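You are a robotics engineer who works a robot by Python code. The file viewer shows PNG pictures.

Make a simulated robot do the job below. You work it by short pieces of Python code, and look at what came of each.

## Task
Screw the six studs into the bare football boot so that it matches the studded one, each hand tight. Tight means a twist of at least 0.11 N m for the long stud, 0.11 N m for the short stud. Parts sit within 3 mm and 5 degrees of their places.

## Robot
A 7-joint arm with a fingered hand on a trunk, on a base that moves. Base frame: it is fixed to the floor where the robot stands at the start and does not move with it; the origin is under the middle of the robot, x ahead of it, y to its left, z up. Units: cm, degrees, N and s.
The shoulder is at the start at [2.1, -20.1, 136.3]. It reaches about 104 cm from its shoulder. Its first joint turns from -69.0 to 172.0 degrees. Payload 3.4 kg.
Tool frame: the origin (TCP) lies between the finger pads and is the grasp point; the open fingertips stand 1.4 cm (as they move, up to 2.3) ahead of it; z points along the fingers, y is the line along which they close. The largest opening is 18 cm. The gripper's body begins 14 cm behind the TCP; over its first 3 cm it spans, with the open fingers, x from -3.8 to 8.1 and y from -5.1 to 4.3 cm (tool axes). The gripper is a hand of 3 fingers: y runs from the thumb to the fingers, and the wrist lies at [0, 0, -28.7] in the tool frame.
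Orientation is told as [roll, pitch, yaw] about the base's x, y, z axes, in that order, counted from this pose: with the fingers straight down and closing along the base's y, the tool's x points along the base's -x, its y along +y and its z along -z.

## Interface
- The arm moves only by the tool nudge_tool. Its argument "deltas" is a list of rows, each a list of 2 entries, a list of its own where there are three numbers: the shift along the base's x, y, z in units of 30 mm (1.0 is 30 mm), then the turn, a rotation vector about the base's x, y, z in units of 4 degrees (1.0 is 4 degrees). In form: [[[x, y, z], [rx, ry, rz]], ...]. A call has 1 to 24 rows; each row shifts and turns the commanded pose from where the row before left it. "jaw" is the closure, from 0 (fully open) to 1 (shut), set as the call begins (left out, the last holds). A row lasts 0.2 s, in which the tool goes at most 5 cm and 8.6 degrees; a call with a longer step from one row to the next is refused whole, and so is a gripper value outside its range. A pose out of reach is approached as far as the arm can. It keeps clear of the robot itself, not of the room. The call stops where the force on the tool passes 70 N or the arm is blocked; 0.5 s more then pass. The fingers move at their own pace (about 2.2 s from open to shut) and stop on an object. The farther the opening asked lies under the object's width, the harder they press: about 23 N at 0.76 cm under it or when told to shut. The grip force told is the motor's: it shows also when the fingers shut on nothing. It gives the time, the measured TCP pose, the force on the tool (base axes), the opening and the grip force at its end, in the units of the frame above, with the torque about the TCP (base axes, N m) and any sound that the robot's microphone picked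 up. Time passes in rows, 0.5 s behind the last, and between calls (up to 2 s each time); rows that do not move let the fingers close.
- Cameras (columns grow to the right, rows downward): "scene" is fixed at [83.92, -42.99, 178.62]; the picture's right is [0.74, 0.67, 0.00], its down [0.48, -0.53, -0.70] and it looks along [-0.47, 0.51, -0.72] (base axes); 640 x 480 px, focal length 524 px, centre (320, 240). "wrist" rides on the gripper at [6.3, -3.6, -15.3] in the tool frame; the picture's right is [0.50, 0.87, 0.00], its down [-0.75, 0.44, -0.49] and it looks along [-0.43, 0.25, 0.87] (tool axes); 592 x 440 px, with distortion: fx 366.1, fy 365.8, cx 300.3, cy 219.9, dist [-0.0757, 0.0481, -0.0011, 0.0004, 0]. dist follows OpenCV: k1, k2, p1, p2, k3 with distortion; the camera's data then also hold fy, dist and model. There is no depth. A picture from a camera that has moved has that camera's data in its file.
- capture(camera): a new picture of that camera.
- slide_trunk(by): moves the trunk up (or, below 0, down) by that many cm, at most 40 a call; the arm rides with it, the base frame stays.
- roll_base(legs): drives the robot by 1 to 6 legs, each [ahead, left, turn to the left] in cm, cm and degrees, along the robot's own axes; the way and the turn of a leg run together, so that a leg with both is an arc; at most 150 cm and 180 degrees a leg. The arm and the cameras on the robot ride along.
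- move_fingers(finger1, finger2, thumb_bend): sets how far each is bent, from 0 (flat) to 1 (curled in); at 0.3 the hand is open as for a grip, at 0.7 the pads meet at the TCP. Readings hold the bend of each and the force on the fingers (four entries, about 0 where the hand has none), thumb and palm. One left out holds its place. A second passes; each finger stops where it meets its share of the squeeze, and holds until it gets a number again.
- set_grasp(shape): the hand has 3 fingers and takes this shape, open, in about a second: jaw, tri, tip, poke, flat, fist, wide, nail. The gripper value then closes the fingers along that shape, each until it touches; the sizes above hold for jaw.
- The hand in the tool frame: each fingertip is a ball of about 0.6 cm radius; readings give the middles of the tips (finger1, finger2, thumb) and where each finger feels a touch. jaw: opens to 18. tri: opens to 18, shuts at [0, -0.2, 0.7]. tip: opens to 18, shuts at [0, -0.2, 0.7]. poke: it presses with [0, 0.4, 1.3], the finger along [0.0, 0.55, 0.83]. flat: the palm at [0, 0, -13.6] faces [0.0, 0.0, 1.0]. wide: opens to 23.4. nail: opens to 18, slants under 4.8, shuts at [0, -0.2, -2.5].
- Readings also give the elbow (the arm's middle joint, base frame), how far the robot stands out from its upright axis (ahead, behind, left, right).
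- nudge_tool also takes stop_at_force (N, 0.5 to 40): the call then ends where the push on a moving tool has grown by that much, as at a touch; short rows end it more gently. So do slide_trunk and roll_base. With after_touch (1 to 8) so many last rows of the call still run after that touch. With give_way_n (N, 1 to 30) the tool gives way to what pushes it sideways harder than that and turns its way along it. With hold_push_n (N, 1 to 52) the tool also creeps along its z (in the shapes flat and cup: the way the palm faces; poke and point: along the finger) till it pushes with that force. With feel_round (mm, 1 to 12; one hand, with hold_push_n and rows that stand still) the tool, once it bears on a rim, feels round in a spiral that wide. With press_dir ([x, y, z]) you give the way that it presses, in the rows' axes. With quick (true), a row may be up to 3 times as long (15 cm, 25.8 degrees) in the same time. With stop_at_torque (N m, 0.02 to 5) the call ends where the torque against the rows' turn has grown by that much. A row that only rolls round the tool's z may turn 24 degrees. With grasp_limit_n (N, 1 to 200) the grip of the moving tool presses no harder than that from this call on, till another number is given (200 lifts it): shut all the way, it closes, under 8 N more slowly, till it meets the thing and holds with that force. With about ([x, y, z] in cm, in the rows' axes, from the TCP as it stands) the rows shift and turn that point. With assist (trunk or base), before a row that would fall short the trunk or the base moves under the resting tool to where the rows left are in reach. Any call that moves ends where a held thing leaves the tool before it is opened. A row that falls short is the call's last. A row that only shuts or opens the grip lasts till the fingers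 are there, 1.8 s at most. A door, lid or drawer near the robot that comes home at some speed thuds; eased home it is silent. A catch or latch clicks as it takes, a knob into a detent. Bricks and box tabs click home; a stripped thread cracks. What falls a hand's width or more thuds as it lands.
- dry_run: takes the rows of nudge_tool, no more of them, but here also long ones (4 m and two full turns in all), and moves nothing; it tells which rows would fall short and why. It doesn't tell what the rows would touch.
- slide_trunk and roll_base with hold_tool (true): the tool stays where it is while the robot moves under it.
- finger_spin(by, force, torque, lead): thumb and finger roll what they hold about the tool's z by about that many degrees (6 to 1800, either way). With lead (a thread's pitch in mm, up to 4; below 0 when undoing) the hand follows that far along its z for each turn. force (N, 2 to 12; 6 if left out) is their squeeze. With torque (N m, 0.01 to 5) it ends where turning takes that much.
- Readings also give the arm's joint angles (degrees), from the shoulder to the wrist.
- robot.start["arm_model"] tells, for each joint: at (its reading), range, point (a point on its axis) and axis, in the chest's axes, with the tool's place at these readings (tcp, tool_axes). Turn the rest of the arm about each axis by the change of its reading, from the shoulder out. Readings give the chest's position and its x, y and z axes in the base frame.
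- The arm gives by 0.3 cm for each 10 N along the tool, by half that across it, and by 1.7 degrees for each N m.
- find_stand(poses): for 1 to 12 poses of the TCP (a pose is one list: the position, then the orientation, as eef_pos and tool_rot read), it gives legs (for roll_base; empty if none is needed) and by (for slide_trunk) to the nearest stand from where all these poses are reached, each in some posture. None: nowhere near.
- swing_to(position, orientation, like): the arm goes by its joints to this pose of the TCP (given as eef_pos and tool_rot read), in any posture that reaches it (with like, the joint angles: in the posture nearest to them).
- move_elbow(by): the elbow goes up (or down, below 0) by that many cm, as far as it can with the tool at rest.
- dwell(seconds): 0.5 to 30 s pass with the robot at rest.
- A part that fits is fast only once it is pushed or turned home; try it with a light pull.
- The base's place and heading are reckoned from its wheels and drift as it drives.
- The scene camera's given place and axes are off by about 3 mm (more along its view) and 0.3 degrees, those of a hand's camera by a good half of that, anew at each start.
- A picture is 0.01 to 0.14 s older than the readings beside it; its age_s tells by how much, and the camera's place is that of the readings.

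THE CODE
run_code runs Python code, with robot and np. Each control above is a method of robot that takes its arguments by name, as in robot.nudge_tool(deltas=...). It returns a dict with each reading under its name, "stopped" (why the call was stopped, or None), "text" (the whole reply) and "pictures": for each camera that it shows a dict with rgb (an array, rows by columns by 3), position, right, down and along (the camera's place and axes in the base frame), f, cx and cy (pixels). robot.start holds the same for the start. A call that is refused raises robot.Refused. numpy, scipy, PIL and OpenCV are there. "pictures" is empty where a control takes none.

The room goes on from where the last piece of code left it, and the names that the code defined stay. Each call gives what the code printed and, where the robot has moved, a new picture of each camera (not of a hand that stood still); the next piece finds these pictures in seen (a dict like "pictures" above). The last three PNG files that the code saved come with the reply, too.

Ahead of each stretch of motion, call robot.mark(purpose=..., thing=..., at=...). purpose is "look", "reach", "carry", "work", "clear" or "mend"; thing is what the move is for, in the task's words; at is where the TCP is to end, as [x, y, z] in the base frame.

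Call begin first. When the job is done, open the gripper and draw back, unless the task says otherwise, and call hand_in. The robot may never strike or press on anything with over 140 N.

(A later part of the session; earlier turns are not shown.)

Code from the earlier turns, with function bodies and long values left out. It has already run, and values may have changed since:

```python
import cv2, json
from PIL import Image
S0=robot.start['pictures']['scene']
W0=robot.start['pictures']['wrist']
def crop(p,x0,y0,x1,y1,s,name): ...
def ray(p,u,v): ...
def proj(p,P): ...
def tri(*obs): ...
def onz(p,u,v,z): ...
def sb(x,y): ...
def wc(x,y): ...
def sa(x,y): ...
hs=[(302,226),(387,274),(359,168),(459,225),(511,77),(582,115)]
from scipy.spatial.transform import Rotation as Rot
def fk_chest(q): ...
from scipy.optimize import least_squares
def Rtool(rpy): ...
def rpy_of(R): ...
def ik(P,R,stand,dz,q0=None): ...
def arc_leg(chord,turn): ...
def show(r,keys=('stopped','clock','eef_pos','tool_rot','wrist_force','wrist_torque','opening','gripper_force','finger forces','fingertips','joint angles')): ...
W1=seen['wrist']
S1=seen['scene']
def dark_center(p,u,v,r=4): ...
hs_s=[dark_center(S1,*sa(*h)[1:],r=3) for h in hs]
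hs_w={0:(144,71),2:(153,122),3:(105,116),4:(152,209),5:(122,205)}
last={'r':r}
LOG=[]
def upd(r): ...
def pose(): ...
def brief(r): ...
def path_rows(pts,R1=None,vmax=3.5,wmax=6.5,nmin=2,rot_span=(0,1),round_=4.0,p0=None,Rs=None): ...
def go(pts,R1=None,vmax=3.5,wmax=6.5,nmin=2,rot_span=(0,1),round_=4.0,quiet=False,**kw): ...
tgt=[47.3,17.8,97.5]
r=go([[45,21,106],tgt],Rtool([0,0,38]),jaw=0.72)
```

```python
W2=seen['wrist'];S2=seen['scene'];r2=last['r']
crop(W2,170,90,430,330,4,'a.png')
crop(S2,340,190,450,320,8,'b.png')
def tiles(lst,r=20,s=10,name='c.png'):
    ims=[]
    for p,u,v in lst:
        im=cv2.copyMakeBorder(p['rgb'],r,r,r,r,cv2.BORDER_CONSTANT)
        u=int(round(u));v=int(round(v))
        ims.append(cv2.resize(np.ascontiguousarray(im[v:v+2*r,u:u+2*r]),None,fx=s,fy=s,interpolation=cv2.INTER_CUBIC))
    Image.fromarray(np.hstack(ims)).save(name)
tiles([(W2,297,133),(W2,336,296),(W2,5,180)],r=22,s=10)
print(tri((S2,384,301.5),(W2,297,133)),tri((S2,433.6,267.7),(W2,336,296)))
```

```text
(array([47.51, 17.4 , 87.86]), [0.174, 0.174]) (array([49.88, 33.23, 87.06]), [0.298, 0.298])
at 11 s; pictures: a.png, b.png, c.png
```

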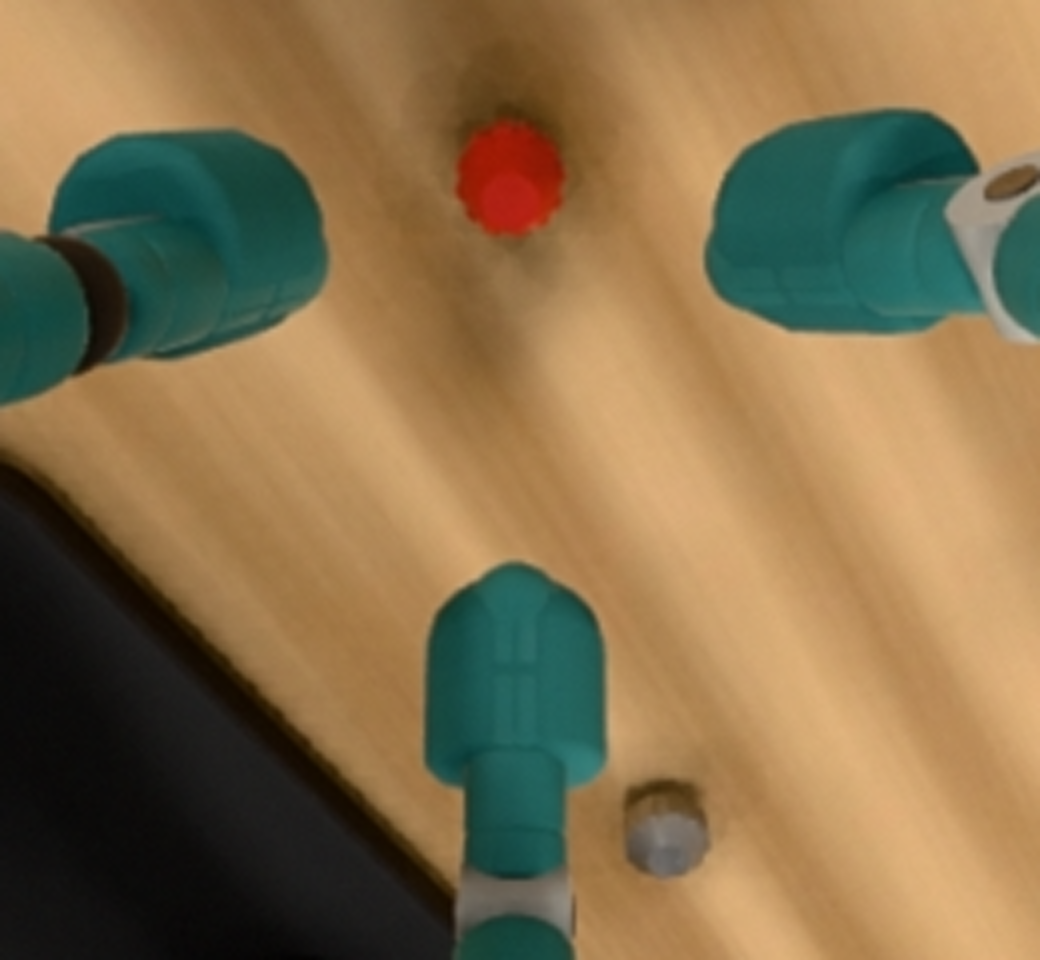

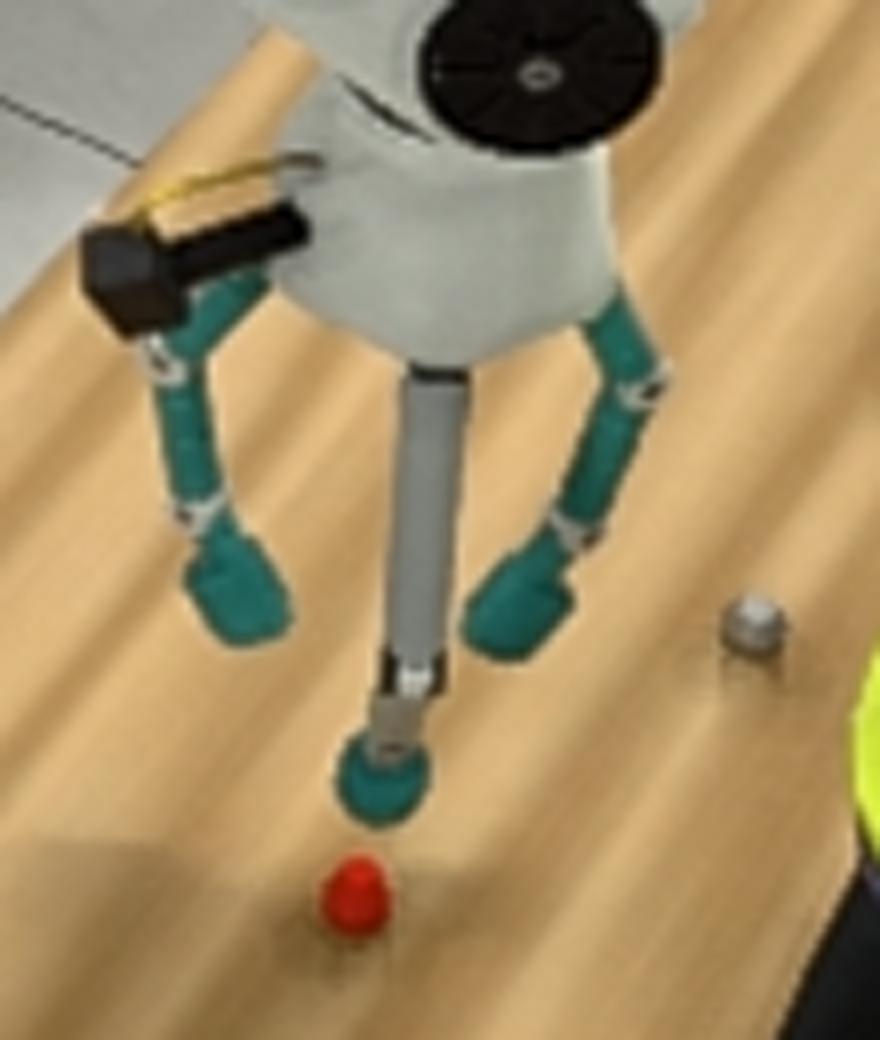

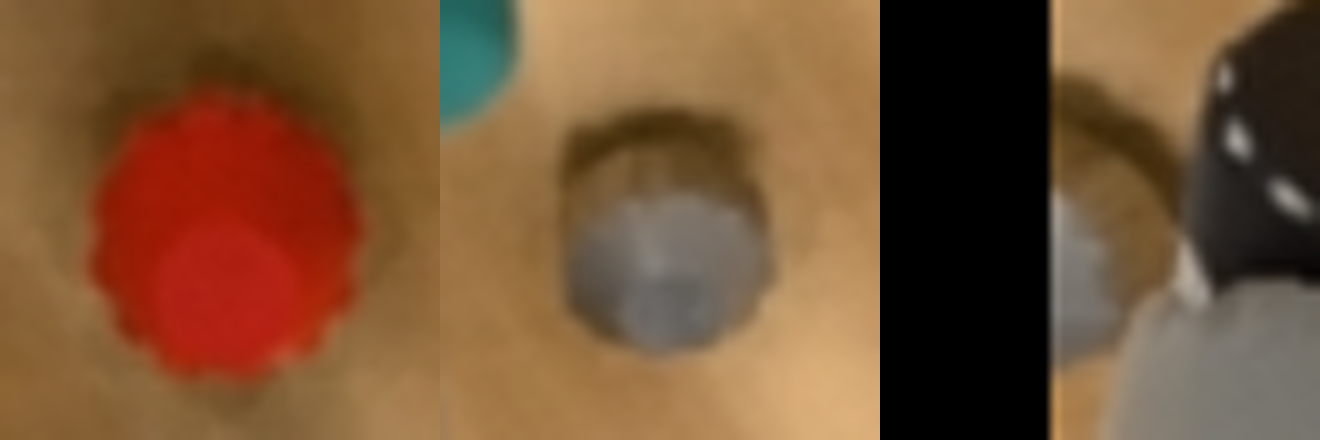

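```python
def projv(p,P):
    q=np.asarray(P,float)-np.array(p['position'])
    z=q@p['along'];x=q@p['right']/z;y=q@p['down']/z
    if 'dist' in p:
        k1,k2,p1,p2,k3=p['dist']; r2=x*x+y*y
        s=1+k1*r2+k2*r2*r2
        x,y=x*s+2*p1*x*y+p2*(r2+2*x*x), y*s+p1*(r2+2*y*y)+2*p2*x*y
        return np.stack([p['f']*x+p['cx'],p['fy']*y+p['cy']],-1)
    return np.stack([p['f']*x+p['cx'],p['f']*y+p['cy']],-1)
def circ(c,a,r,n=48):
    a=np.array(a,float);a/=np.linalg.norm(a);e1=np.cross(a,[0,1,0.01]);e1/=np.linalg.norm(e1);e2=np.cross(a,e1)
    t=np.linspace(0,2*np.pi,n,endpoint=False)[:,None]
    return np.array(c)+r*(np.cos(t)*e1+np.sin(t)*e2)
from skimage import measure as _m
```

```text
Traceback (most recent call last):
  File "code11", line 15, in <module>
    from skimage import measure as _m
ModuleNotFoundError: No module named 'skimage'
at 11 s; pictures: none, as the robot has not moved
```

```python
from scipy.spatial import ConvexHull
def red_contour(p,u,v,r=25,s=8):
    u=int(u);v=int(v);im=p['rgb'][v-r:v+r,u-r:u+r].astype(np.float32)
    im=cv2.resize(im,None,fx=s,fy=s,interpolation=cv2.INTER_CUBIC)
    f=im[...,0]-1.55*im[...,1]
    fg=np.percentile(f[f>0.6*f.max()],30);bg=np.median(f)
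    m=(f>(fg+bg)/2).astype(np.uint8)
    cs,_=cv2.findContours(m,cv2.RETR_EXTERNAL,cv2.CHAIN_APPROX_NONE);c=max(cs,key=cv2.contourArea)[:,0,:].astype(float)
    return (c+.5)/s-.5+[u-r,v-r]
def hull_dist(pts2,c):
    h=ConvexHull(pts2);return (c@h.equations[:,:2].T+h.equations[:,2]).max(1)
cS=red_contour(S0,384,301,12);cW0=red_contour(W0,505,262,12);cW2=red_contour(W2,297,133,22)
cb1=red_contour(S0,490,224,9);cb2=red_contour(S0,509,231,9)
def studpts(c,a,R,h1,h2,rt):
    a=np.array(a,float);a/=np.linalg.norm(a);c=np.array(c,float)
    return np.vstack([circ(c,a,R),circ(c+a*h1,a,R),circ(c+a*h2,a,rt)])
def f(x):
    R,h1,h2,rt=x[:4];res=[]
    for i,(p,c,z) in enumerate([(S0,cS,86.8),(W0,cW0,86.8),(W2,cW2,86.8),(S0,cb1,103.6),(S0,cb2,103.6)]):
        res.append(hull_dist(projv(p,studpts([*x[4+2*i:6+2*i],z],[0,0,1],R,h1,h2,rt)),c[::6]))
    return np.concatenate(res)
s=least_squares(f,[.9,.6,1.8,.48,47.5,17.5,47.5,17.5,47.5,17.5,58,37,62,38]);print(s.x,np.std(s.fun))
def overlay(p,u,v,curves,r=22,s=12):
    im=cv2.copyMakeBorder(p['rgb'],r,r,r,r,cv2.BORDER_CONSTANT);u=int(round(u));v=int(round(v))
    im=cv2.resize(np.ascontiguousarray(im[v:v+2*r,u:u+2*r]),None,fx=s,fy=s,interpolation=cv2.INTER_CUBIC)
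    for c in curves:
        q=(projv(p,c)-[u-r,v-r]+.5)*s-.5
        for a in q: cv2.circle(im,(int(round(a[0])),int(round(a[1]))),1,(0,255,255),-1)
    return im
x=s.x
Image.fromarray(np.hstack([overlay(p,u,v,[studpts([*x[4+2*i:6+2*i],z],[0,0,1],*x[:4])],r=16,s=12) for i,(p,u,v,z) in enumerate([(S0,384,301,86.8),(W0,505,262,86.8),(W2,297,133,86.8),(S0,490,224,103.6)])])).save('a.png')
crop(S0,445,212,525,300,12,'b.png')
```

```text
[ 0.91  0.72  1.84  0.43 47.42 17.89 47.53 17.52 47.5  17.53 58.02 37.12
 61.95 37.85] 0.3241504646424999
at 11 s; pictures: a.png, b.png
```

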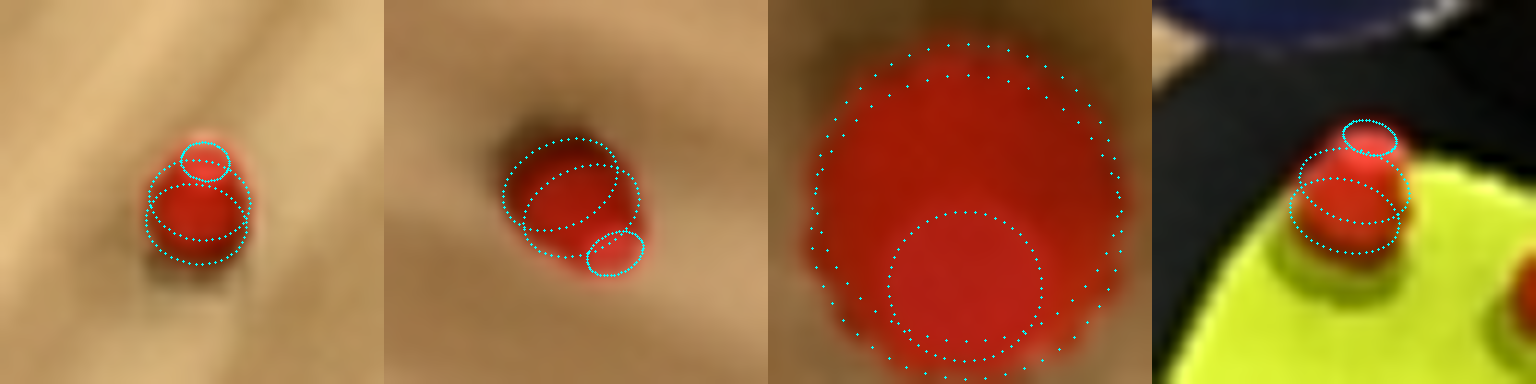

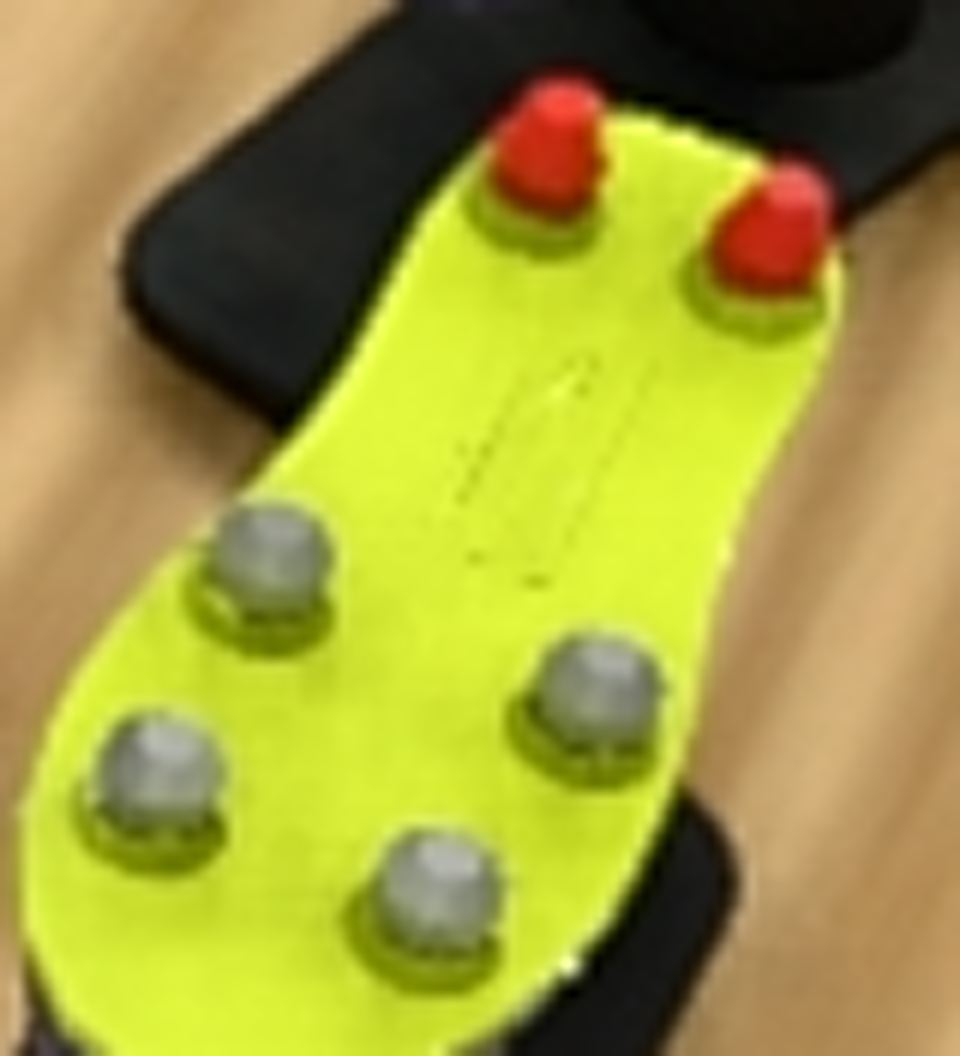

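```python
robot.mark(purpose='reach',thing='long stud',at=[47.5,17.55,88.0])
r=go([[47.5,17.55,89.8]],Rtool([0,0,38]),vmax=2.2,jaw=0.81)
W3=r['pictures']['wrist'];S3=r['pictures']['scene'];r3=r
crop(W3,200,100,400,290,5,'a.png')
crop(S3,350,250,430,330,10,'b.png')
```

```text
stopped: None
clock: 12.3 | eef_pos: [47.46, 17.53, 89.86] | tool_rot: [-0.1, -0.4, 37.8] | wrist_force: [0.1, -0.6, 0.7] | wrist_torque: [-0.01, 0.03, -0.03] | opening: 3.46 | gripper_force: 0.1 | finger forces: [0.0, 0.0, 0.0, 0.1, 0.1, 0.1] | fingertips: [[2.03, 1.19, 0.67], [-2.02, 1.19, 0.76], [0.08, -2.35, 0.71]] | joint angles: [46.8, 112.2, -97.2, 99.7, -77.4, 40.8, 94.2]
   > joints allow a turn about the tool's z of: [80.0, -270.0]
Traceback (most recent call last):
  File "code13", line 4, in <module>
    W3=r['pictures']['wrist'];S3=r['pictures']['scene'];r3=r
       ~~~~~~~~~~~~~^^^^^^^^^
KeyError: 'wrist'
at 12 s; pictures: scene, wrist
```

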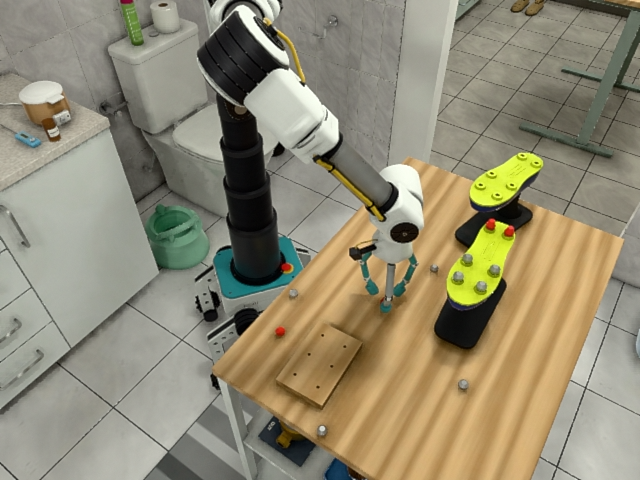

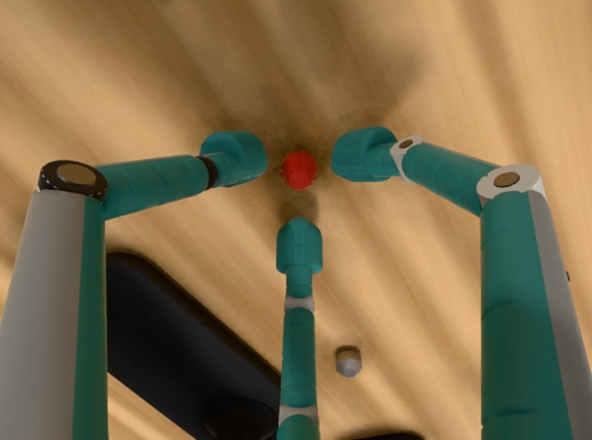

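```python
W3=seen['wrist'];S3=seen['scene'];r3=last['r']
crop(W3,200,100,400,290,5,'a.png')
crop(S3,350,250,430,330,10,'b.png')
cW3=red_contour(W3,299,170,26)
def f(x):
    R,h1,h2,rt=x[:4];res=[]
    for i,(p,c) in enumerate([(W2,cW2),(W3,cW3)]):
        res.append(hull_dist(projv(p,studpts(x[4:7],[0,0,1],R,h1,h2,rt)),c[::6]))
    res.append([3*(h1-.75),3*(h2-1.9),3*(rt-.47)])
    return np.concatenate(res)
s=least_squares(f,[.9,.6,1.8,.48,47.5,17.5,86.8]);print(s.x,np.std(s.fun));x=s.x
Image.fromarray(np.hstack([overlay(p,u,v,[studpts(x[4:7],[0,0,1],*x[:4])],r=26,s=10) for i,(p,u,v) in enumerate([(W2,297,133),(W3,299,170)])]+[overlay(W3,348,361,[],r=26,s=10)])).save('c.png')
print(tri((W2,336.5,300),(W3,348.5,366)))
print(W3['position'],W3['along'],W3['right'])
```

```text
[ 0.89  0.61  1.64  0.54 47.41 17.46 87.22] 0.6627643635860109
(array([49.81, 32.73, 87.72]), [0.014, 0.014])
[ 44.58  11.01 105.1 ] [ 0.19  0.46 -0.87] [-0.93  0.38 -0.  ]
at 12 s; pictures: a.png, b.png, c.png
```

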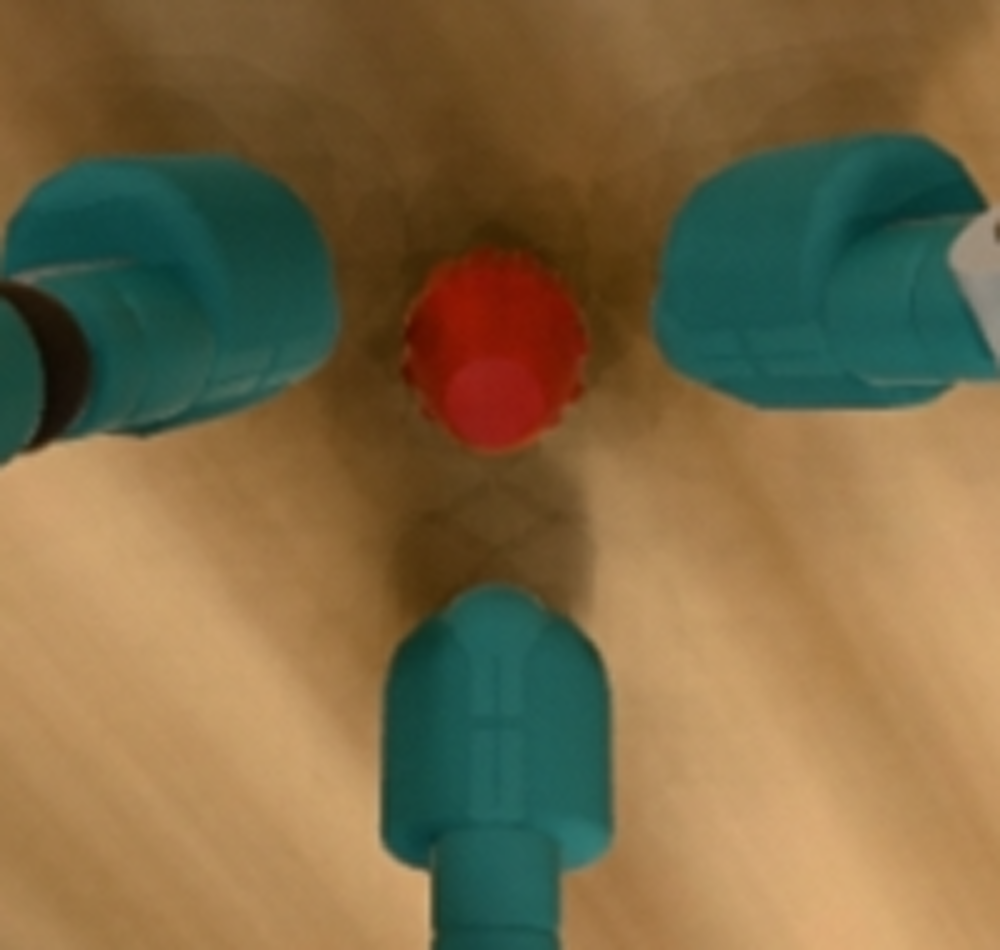

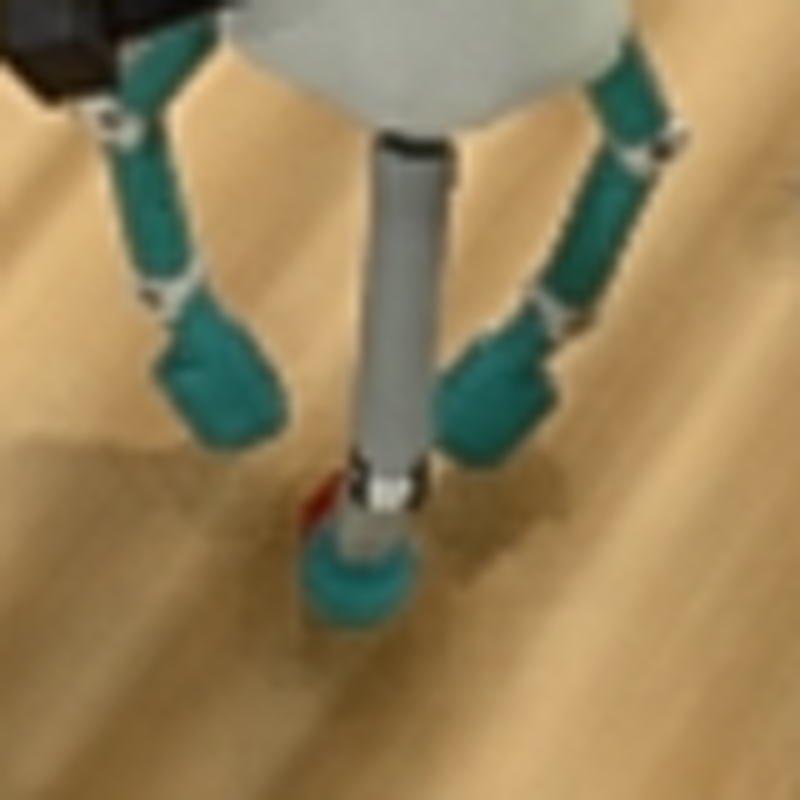

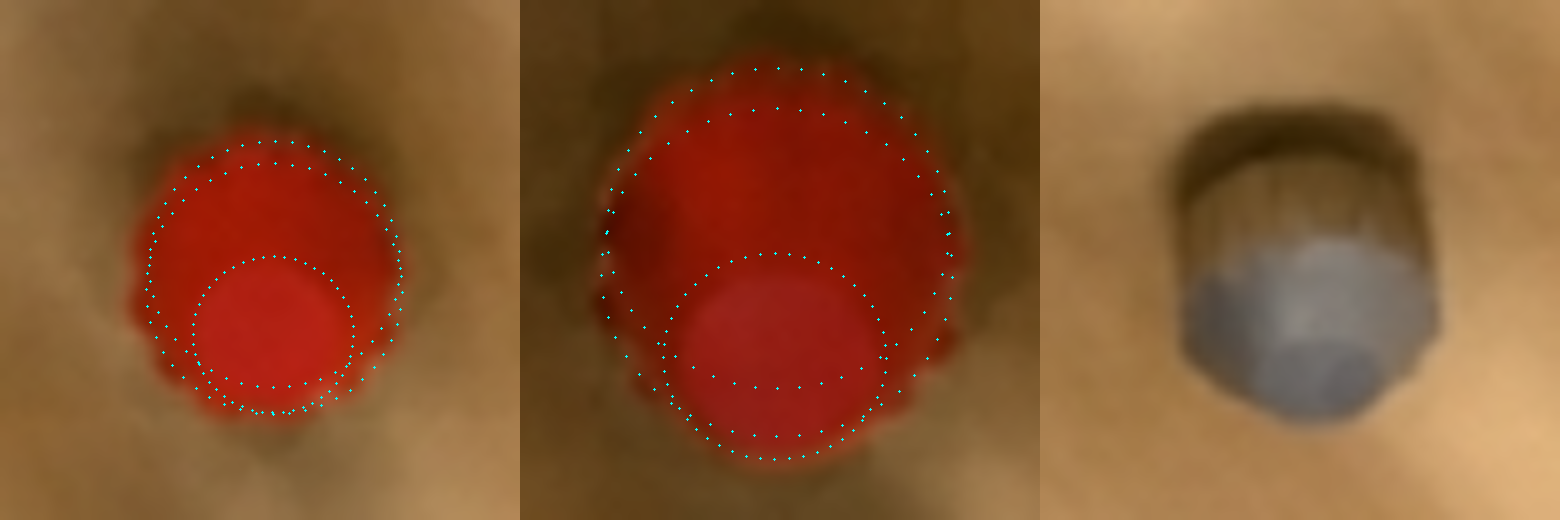

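```python
def rows_lin(d,n,rv=(0,0,0)):
    return [[list(map(float,np.array(d)/3/n)),list(map(float,np.array(rv)/4/n))] for i in range(n)]
def mv(rows,quiet=False,**kw):
    r=upd(robot.nudge_tool(deltas=rows,**kw));LOG.append(r)
    if not quiet: brief(r)
    return r
r=mv(rows_lin([0,0,-1.2],3)+rows_lin([0,0,-1.9],16),stop_at_force=2.5)
```

```text
stopped: stopped in row 16: the force on the tool changed by as much as was asked; the commanded pose now lies on the row's line, as far along as the tool got
clock: 16.1 | eef_pos: [47.58, 17.59, 87.45] | tool_rot: [-0.1, -0.4, 37.8] | wrist_force: [-0.8, -0.1, 0.7] | wrist_torque: [-0.02, 0.06, 0.02] | opening: 3.47 | gripper_force: 0.1 | finger forces: [1.6, 0.0, 0.0, 0.1, 0.0, 0.1] | fingertips: [[2.03, 1.19, 0.67], [-2.02, 1.19, 0.76], [0.08, -2.35, 0.71]] | joint angles: [45.9, 109.4, -99.3, 97.7, -77.2, 37.7, 94.2]
   > touch: [[2.05, 1.05, 1.4], -, -]
   > joints allow a turn about the tool's z of: [210.0, -270.0]
   > stopped in row 16: the force on the tool changed by as much as was asked; the commanded pose now lies on the row's line, as far along as the tool got
at 16 s; pictures: scene, wrist
```

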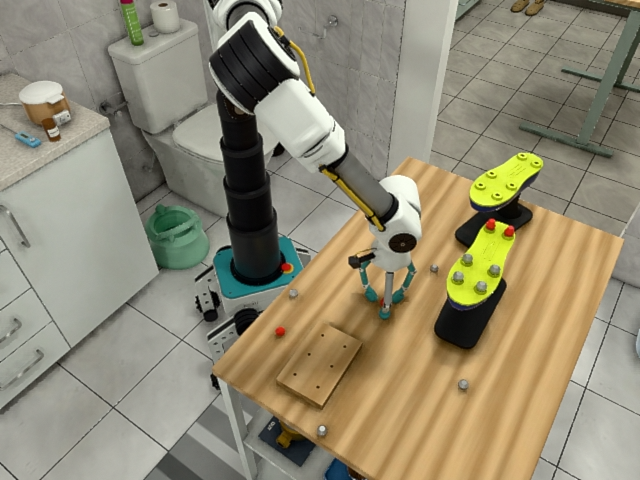

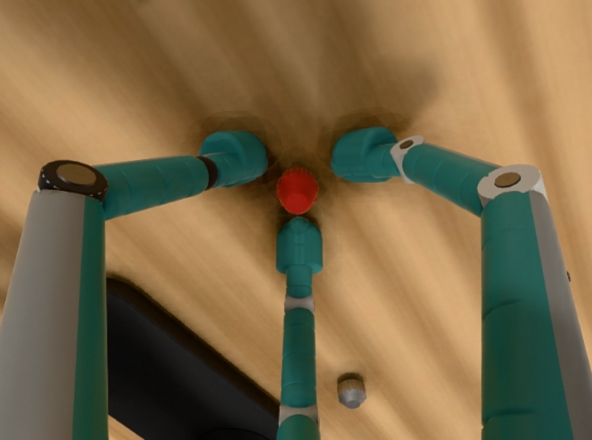

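```python
ZT=86.05
W4=seen['wrist'];S4=seen['scene'];r4=last['r']
def toolcam(p,r):
    R=Rtool(r['tool_rot']);t=np.array(r['eef_pos'])
    q=dict(p);q['position']=R.T@(np.array(p['position'])-t)
    for k in('right','down','along'): q[k]=R.T@np.array(p[k])
    return q
WT=toolcam(W4,r4);print({k:np.round(WT[k],3).tolist() for k in('position','right','down','along')})
def ballcurves(r):
    R=Rtool(r['tool_rot']);t=np.array(r['eef_pos']);out=[]
    for f in r['fingertips']:
        c=t+R@np.array(f);out.append(c)
    return out
cur=[circ(c,c-W4['position'],.6,40) for c in ballcurves(r4)]
Image.fromarray(overlay(W4,299,190,cur,r=60,s=9)).save('a.png')
tiles([(W4,297,191),(W4,351,390)],r=28,s=12,name='b.png')
print(tri((W2,297.3,140.2),(W3,298.6,179.8),(W4,297.5,202.5)))
```

```text
{'position': [6.397, -3.436, -15.319], 'right': [0.498, 0.867, -0.001], 'down': [-0.755, 0.433, -0.493], 'along': [-0.427, 0.246, 0.87]}
(array([47.45, 17.55, 88.61]), [0.034, 0.046, 0.02])
at 16 s; pictures: a.png, b.png
```

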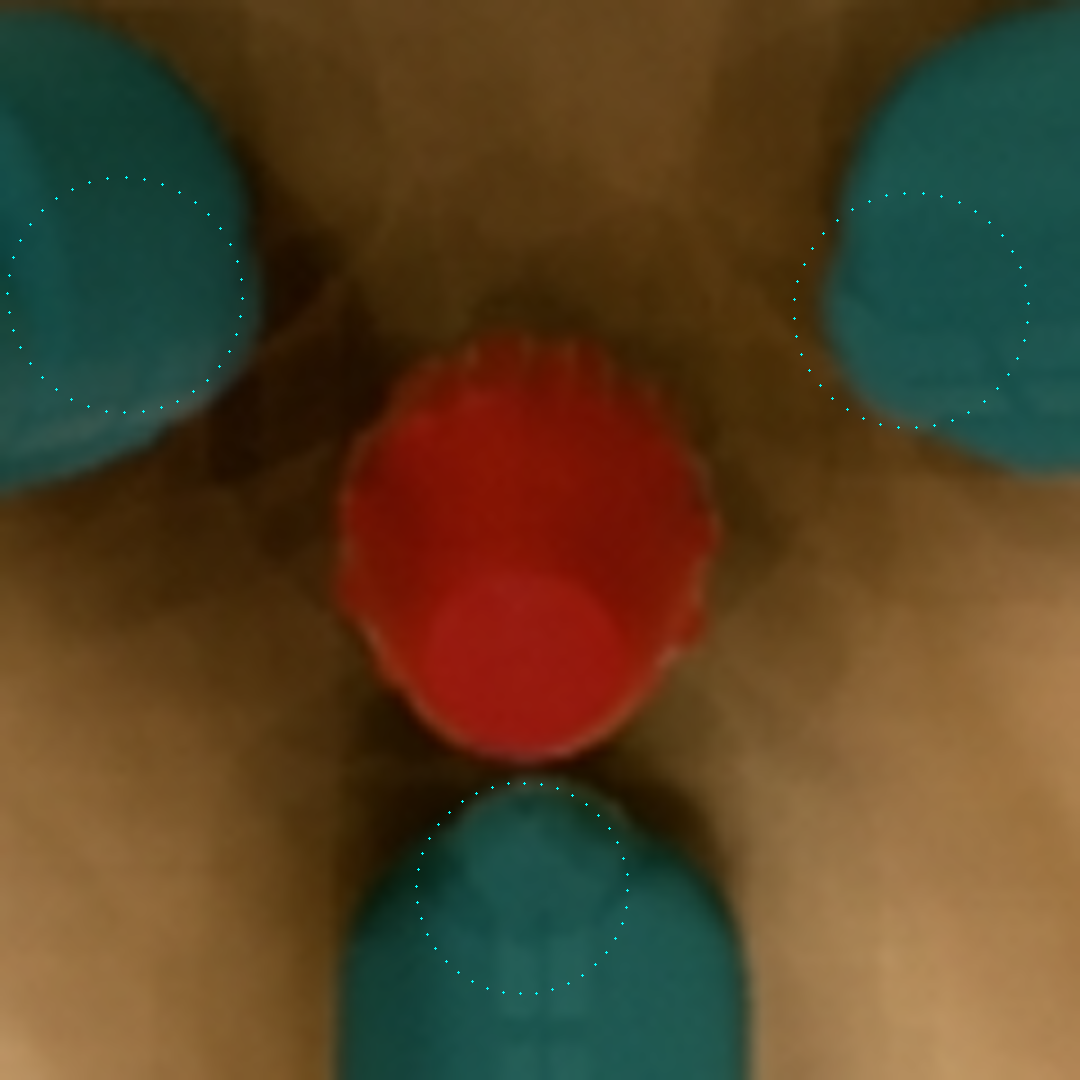

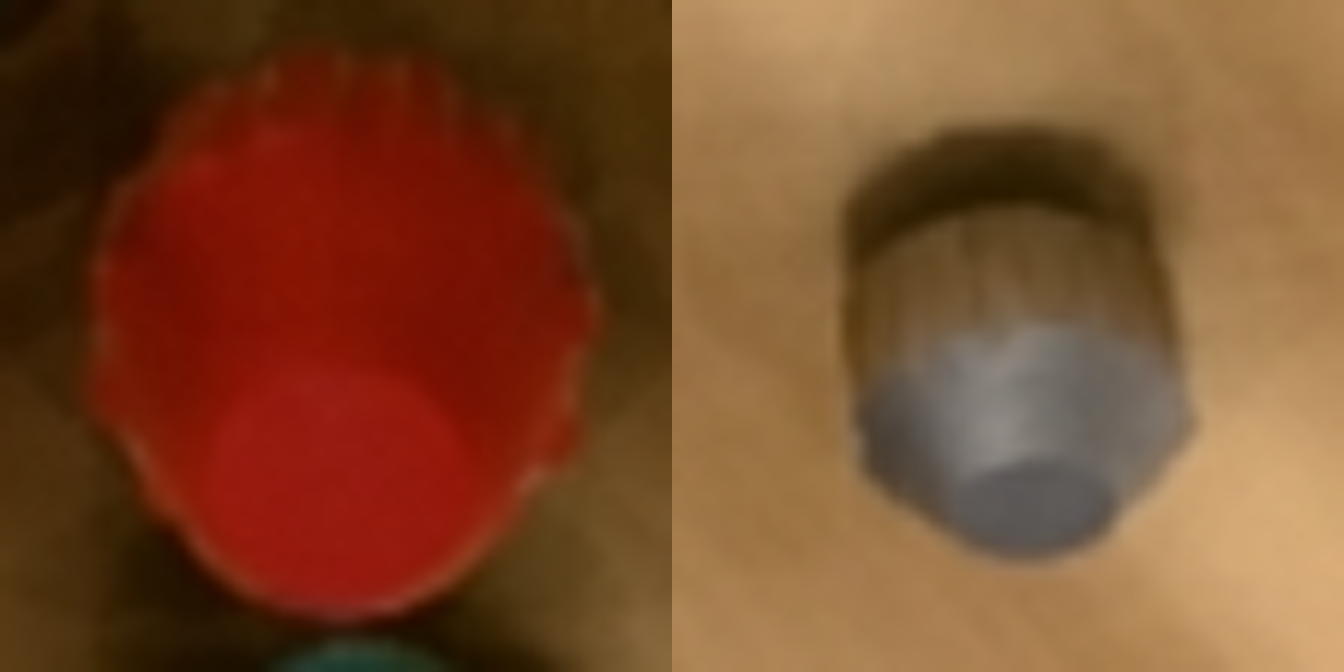

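```python
for p,r_ in ((W0,robot.start),(W2,r2),(W3,r3),(W4,r4)):
    q=toolcam(p,r_);print({k:np.round(q[k],3).tolist() for k in('position','along','right')})
def t12(x,y,u,v,r,s): return (u-r+(x+.5)/s-.5, v-r+(y+.5)/s-.5)
top4=t12(1033-672,510,351,390,28,12);top3=t12(1317-1040,385,348,361,26,10);top2=t12(665-440,308,336,296,22,10)
G,e=tri((W2,*top2),(W3,*top3),(W4,*top4));print(G,e)
for zt in (G[2],88.15):
  G2=onz(W4,*top4,zt)
  hd=(G2-W4['position'])[:2];D=np.linalg.norm(hd)
  for nm,(x,y) in {'bottom':(1015-672,203),'top':(1025-672,328),'refl':(1010-672,128)}.items():
    o,d=ray(W4,*t12(x,y,351,390,28,12));print(nm,(o+d*(D-.92)/np.linalg.norm(d[:2]))[2]-ZT)
  print(G2)
T=onz(W4,297.5,202.5,88.6);D=np.linalg.norm((T-W4['position'])[:2]);print(T)
for nm,(x,y) in {'bottom':(340,55),'top':(340,135)}.items():
    o,d=ray(W4,*t12(x,y,297,191,28,12));print(nm,(o+d*(D-.92)/np.linalg.norm(d[:2]))[2]-ZT)
print(np.linalg.norm(onz(W4,*t12(95,320,297,191,28,12),87.4)-onz(W4,*t12(595,320,297,191,28,12),87.4)))
```

```text
{'position': [6.319, -3.491, -15.328], 'along': [-0.427, 0.245, 0.871], 'right': [0.5, 0.866, 0.001]}
{'position': [6.461, -3.598, -15.338], 'along': [-0.428, 0.246, 0.87], 'right': [0.5, 0.866, 0.001]}
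{'position': [6.165, -3.413, -15.277], 'along': [-0.426, 0.246, 0.871], 'right': [0.499, 0.867, -0.001]}
{'position': [6.397, -3.436, -15.319], 'along': [-0.427, 0.246, 0.87], 'right': [0.498, 0.867, -0.001]}
[49.84 32.64 88.37] [0.054, 0.052, 0.009]
bottom 1.050793408322221
top 1.8369762239576204
refl 0.5589888160265701
[49.84 32.63 88.37]
bottom 0.8061998781553683
top 1.6046862761322558
refl 0.3066986557923883
[49.92 32.96 88.15]
[47.45 17.53 88.6 ]
bottom 0.7497882486065066
top 1.5479117081277707
1.9204904660580808
at 16 s; pictures: none, as the robot has not moved
```

```python
robot.mark(purpose='reach',thing='long stud',at=[47.5,17.55,88.05])
r=mv(rows_lin([0,-0.05,0.58],2),quiet=True);print(r['eef_pos'])
W5=robot.capture(camera='wrist')['pictures']['wrist']
r=mv(rows_lin([0,0,0],1),jaw=1.0,grasp_limit_n=7)
W6=robot.capture(camera='wrist')['pictures']['wrist'];r6=r
tiles([(W5,299,185),(W6,299,185)],r=50,s=7,name='a.png')
print(W5['position'],W6['position'])
```

```text
[47.51, 17.49, 88.06]
stopped: None
clock: 18.5 | eef_pos: [47.55, 17.49, 88.07] | tool_rot: [-0.1, -0.4, 37.8] | wrist_force: [-0.1, 1.0, -0.4] | wrist_torque: [0.01, -0.03, 0.0] | opening: 1.6 | gripper_force: 4.9 | finger forces: [4.0, 4.6, 0.0, 0.0, 4.9, 0.0] | fingertips: [[1.25, 0.78, 0.74], [-1.27, 0.76, 0.75], [-0.01, -1.23, 0.68]] | joint angles: [45.8, 110.2, -98.7, 98.2, -77.2, 38.2, 94.2]
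   > mean force: [0.0, -0.22, -0.05]
   > touch: [[0.94, 0.55, 0.67], [-0.91, 0.63, 0.68], [0.02, -0.75, 0.7]]
   > joints allow a turn about the tool's z of: [80.0, -270.0]
[ 44.45  10.83 103.21] [ 44.48  10.83 103.22]
at 19 s; pictures: scene, wrist, a.png
```

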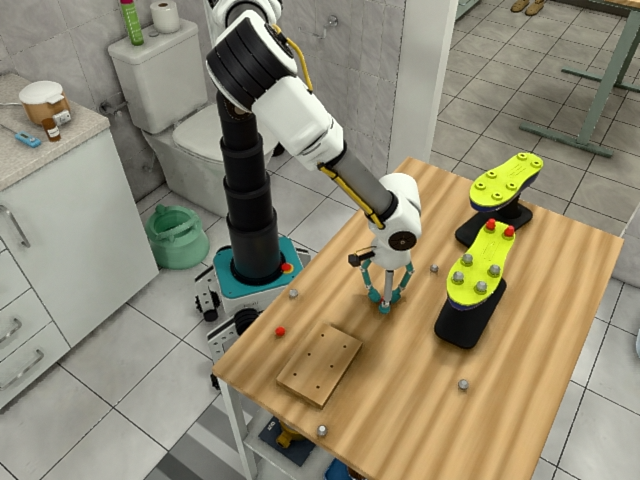

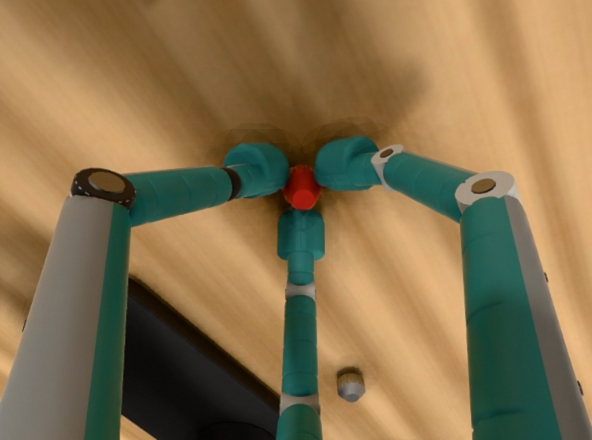

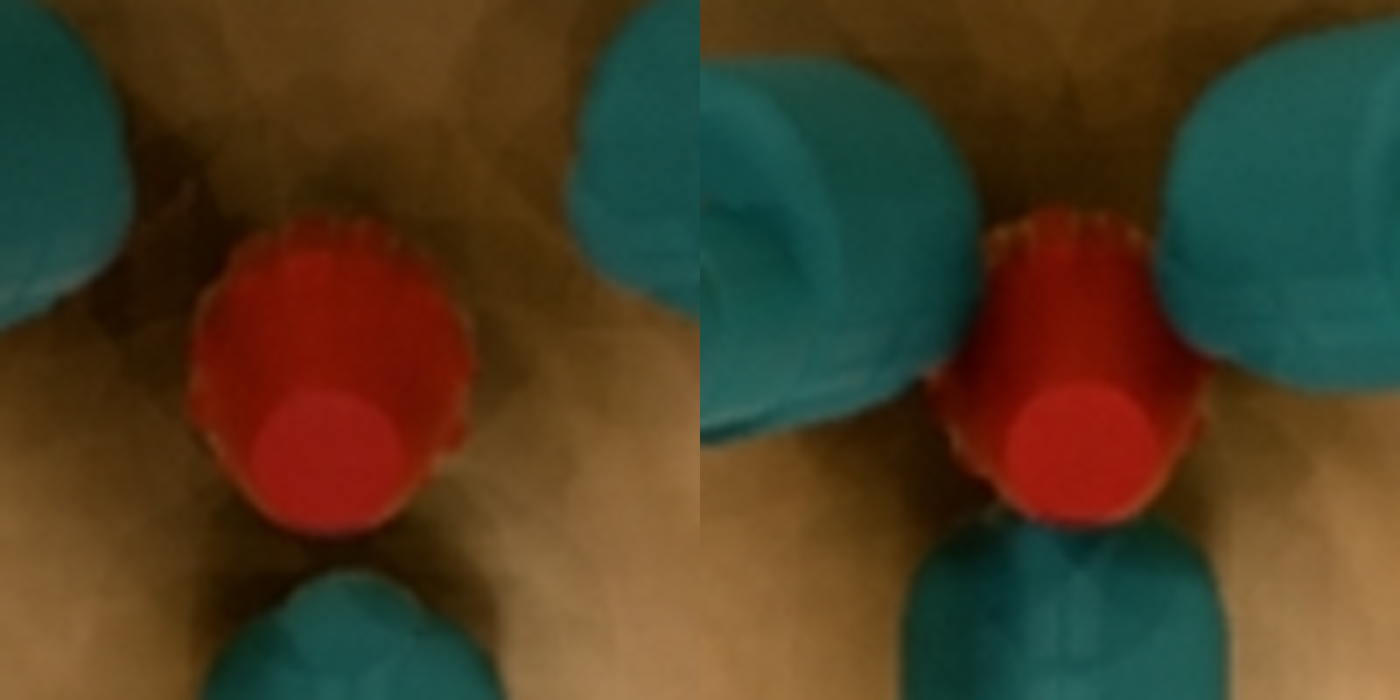

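```python
print(W3['position'],W4['position'],W5['position'])
tgt=[55.35,62.9,109.2]
pts=[[47.4,17.6,95],[47.5,34,110.5],tgt]
print(robot.dry_run(deltas=path_rows(pts,Rtool([0,0,35]),round_=6))['text'])
robot.mark(purpose='carry',thing='long stud',at=tgt)
r=go(pts,Rtool([0,0,35]),round_=6)
```

```text
[ 44.58  11.01 105.1 ] [ 44.53  10.91 102.73] [ 44.45  10.83 103.21]
every row is in reach
fingertips at the last pose, as now bent (base frame): [[53.7, 62.8, 108.4], [55.7, 64.2, 108.4], [55.9, 61.9, 108.4]]
stopped: None
clock: 23.8 | eef_pos: [55.44, 62.95, 108.94] | tool_rot: [0.4, 0.0, 35.2] | wrist_force: [-0.5, -0.2, 0.1] | wrist_torque: [0.02, 0.02, 0.01] | opening: 1.54 | gripper_force: 5.1 | finger forces: [4.5, 4.5, 0.1, 0.1, 4.8, 0.0] | fingertips: [[1.25, 0.71, 0.56], [-1.27, 0.76, 0.75], [-0.01, -1.23, 0.68]] | joint angles: [66.0, 53.3, -42.2, 60.8, -116.0, 105.9, 114.2]
   > touch: [[0.89, 0.54, 0.6], [-0.91, 0.65, 0.69], [0.05, -0.81, 0.69]]
   > joints allow a turn about the tool's z of: [60.0, -290.0]
at 24 s; pictures: scene, wrist
```

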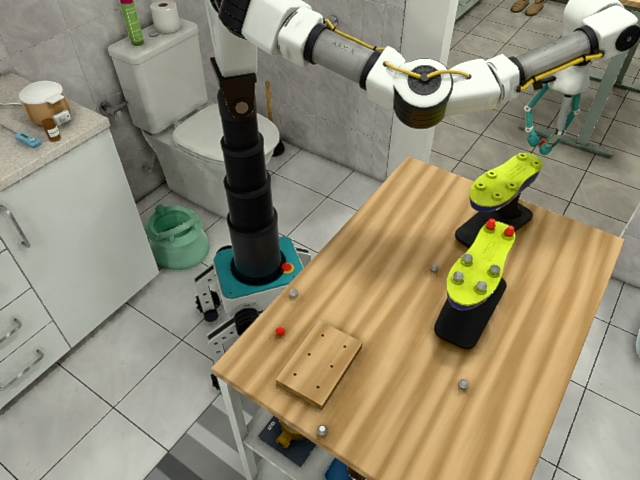

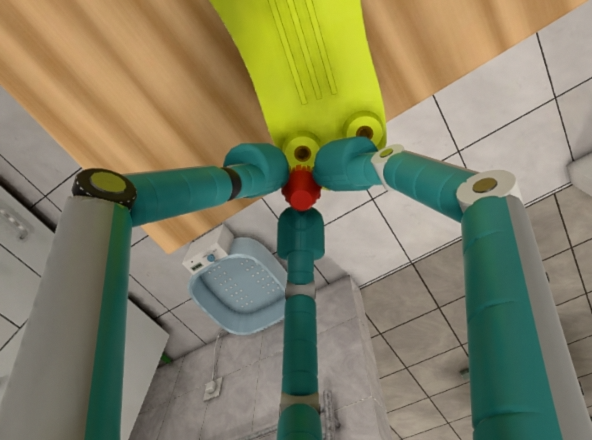

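```python
W7=seen['wrist'];S7=seen['scene'];r7=last['r'];print(r7['elbow'],W7['position'])
crop(W7,260,100,400,220,8,'a.png')
crop(S7,510,115,570,185,14,'b.png')
def hole_center(p,u,v,r=11,s=8):
    u0=int(round(u));v0=int(round(v));im=p['rgb'][v0-r:v0+r+1,u0-r:u0+r+1].astype(np.float32)
    g=cv2.resize(im[...,1],None,fx=s,fy=s,interpolation=cv2.INTER_CUBIC)
    c0=np.array([(u-u0+r+.5)*s-.5,(v-v0+r+.5)*s-.5]);
    for it in range(2):
        pts=[]
        for a in np.linspace(0,2*np.pi,36,endpoint=False):
            t=np.arange(0,(r-1)*s);x=c0[0]+t*np.cos(a);y=c0[1]+t*np.sin(a)
            pr=cv2.remap(g,x[None].astype(np.float32),y[None].astype(np.float32),cv2.INTER_LINEAR,borderMode=cv2.BORDER_REPLICATE)[0]
            d=np.gradient(cv2.GaussianBlur(pr[None],(0,0),3)[0]);k=np.argmax(d)
            pts.append([x[k],y[k]])
        pts=np.array(pts,np.float32);e=cv2.fitEllipse(pts);c0=np.array(e[0])
    return (c0+.5)/s-.5+[u0-r,v0-r],np.array(e[1])/s
for i,(u,v) in {5:(302,153),4:(364,133)}.items():
    c,ax=hole_center(W7,u,v);c1=dark_center(W1,*hs_w[i],5);print(i,c,ax,*tri((W7,*c),(W1,*c1)),*tri((W7,*c),(S1,*hs_s[i])))
```

```text
[42.28, 29.92, 128.22] [ 52.19  56.3  124.38]
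5 [302.16 153.19] [16.17 16.88] [ 55.1   62.82 103.8 ] [0.099, 0.099] [ 55.24  63.09 103.49] [0.161, 0.161]
4 [364.78 131.48] [11.83 18.07] [ 51.29  63.1  103.99] [0.067, 0.067] [ 51.46  63.29 103.86] [0.209, 0.209]
at 24 s; pictures: a.png, b.png
```

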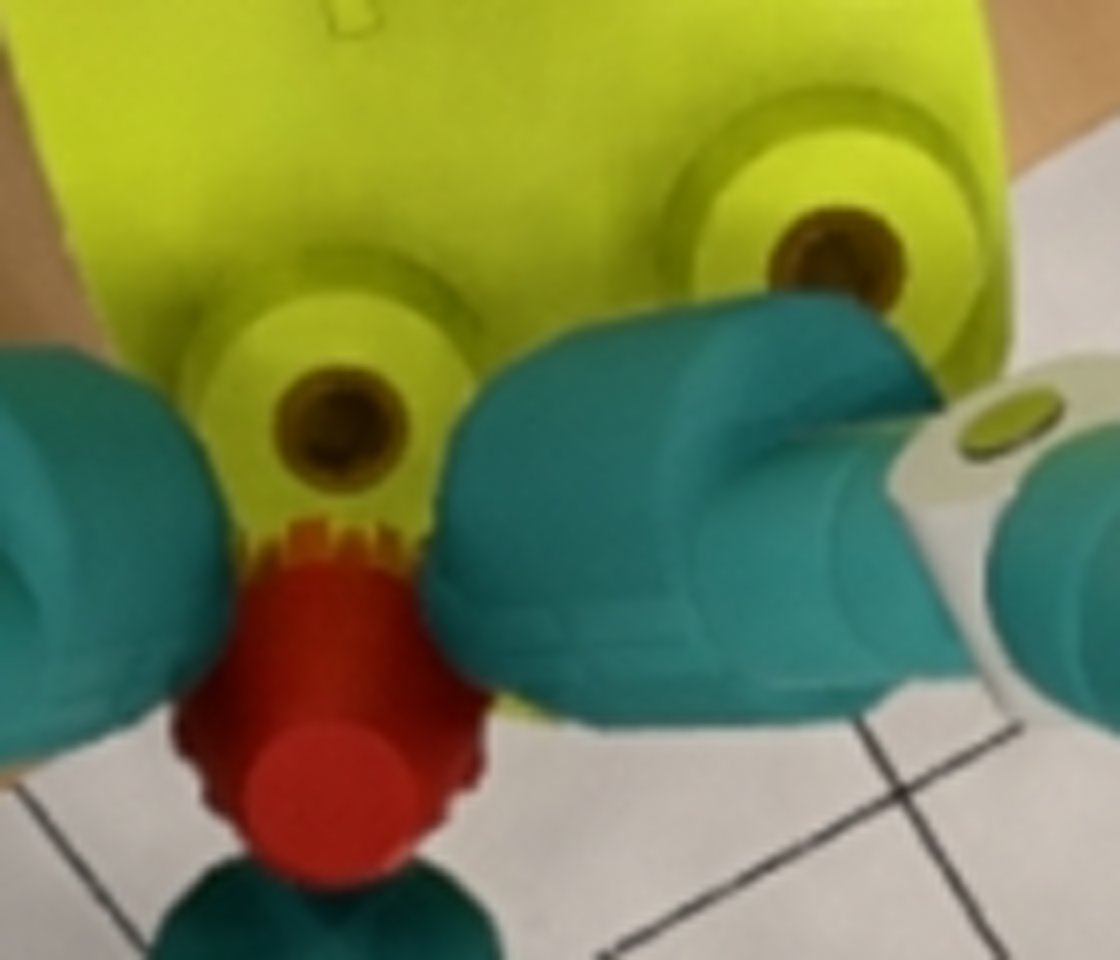

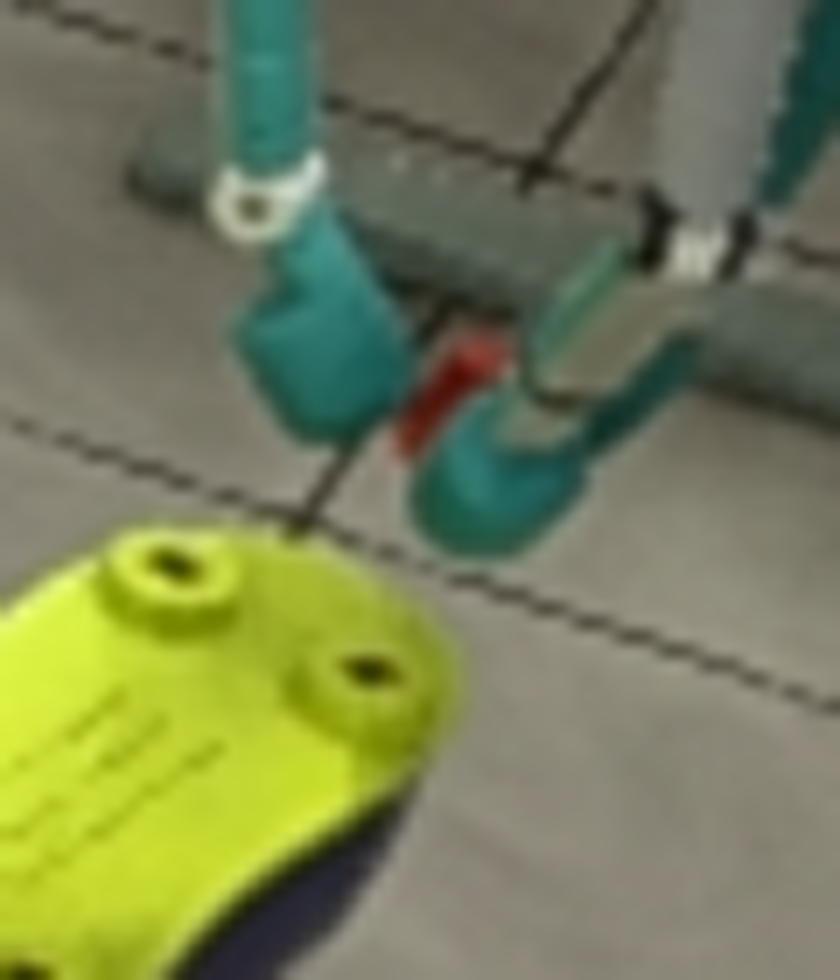

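```python
# camera axes in the tool frame (mean of the readings)
_l=[toolcam(p,r_) for p,r_ in ((W0,robot.start),(W2,r2),(W3,r3),(W4,r4),(W6,r6),(W7,r7))]
CP=np.mean([q['position'] for q in _l],0)
CAX=np.array([np.mean([q[k] for q in _l],0) for k in('right','down','along')]).T
u_,_,v_=np.linalg.svd(CAX);CAX=u_@v_
print(CP,np.std([q['position'] for q in _l],0))
def tool_from_cam(p):
    A=np.array([p['right'],p['down'],p['along']]).T;R=A@CAX.T
    return np.array(p['position'])-R@CP,R
WT=dict(W7);WT.update(position=CP,right=CAX[:,0],down=CAX[:,1],along=CAX[:,2])
def in_tool(u,v,z):
    o,d=ray(WT,u,v);return o+d*(z-o[2])/d[2]
top=in_tool(301.06,200.2,CP[2]+14.61);print('top in tool',top)
t,R=tool_from_cam(W7);print(t,rpy_of(R))
tip=t+R@(top+[0,0,2.55]);print('tip',tip)
for z in(103.5,103.65,103.8): print(onz(W7,302.16,153.19,z),onz(W7,364.3,133.3,z))
```

```text
[  6.37  -3.47 -15.32] [0.11 0.07 0.08]
top in tool [ 0.09  0.18 -0.71]
[ 55.36  62.87 109.08] [ 0.25 -0.02 35.24]
tip [ 55.17  62.97 107.24]
[ 55.1   63.01 103.5 ] [ 51.31  63.42 103.5 ]
[ 55.08  62.96 103.65] [ 51.31  63.37 103.65]
[ 55.05  62.92 103.8 ] [ 51.32  63.32 103.8 ]
at 24 s; pictures: none, as the robot has not moved
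```

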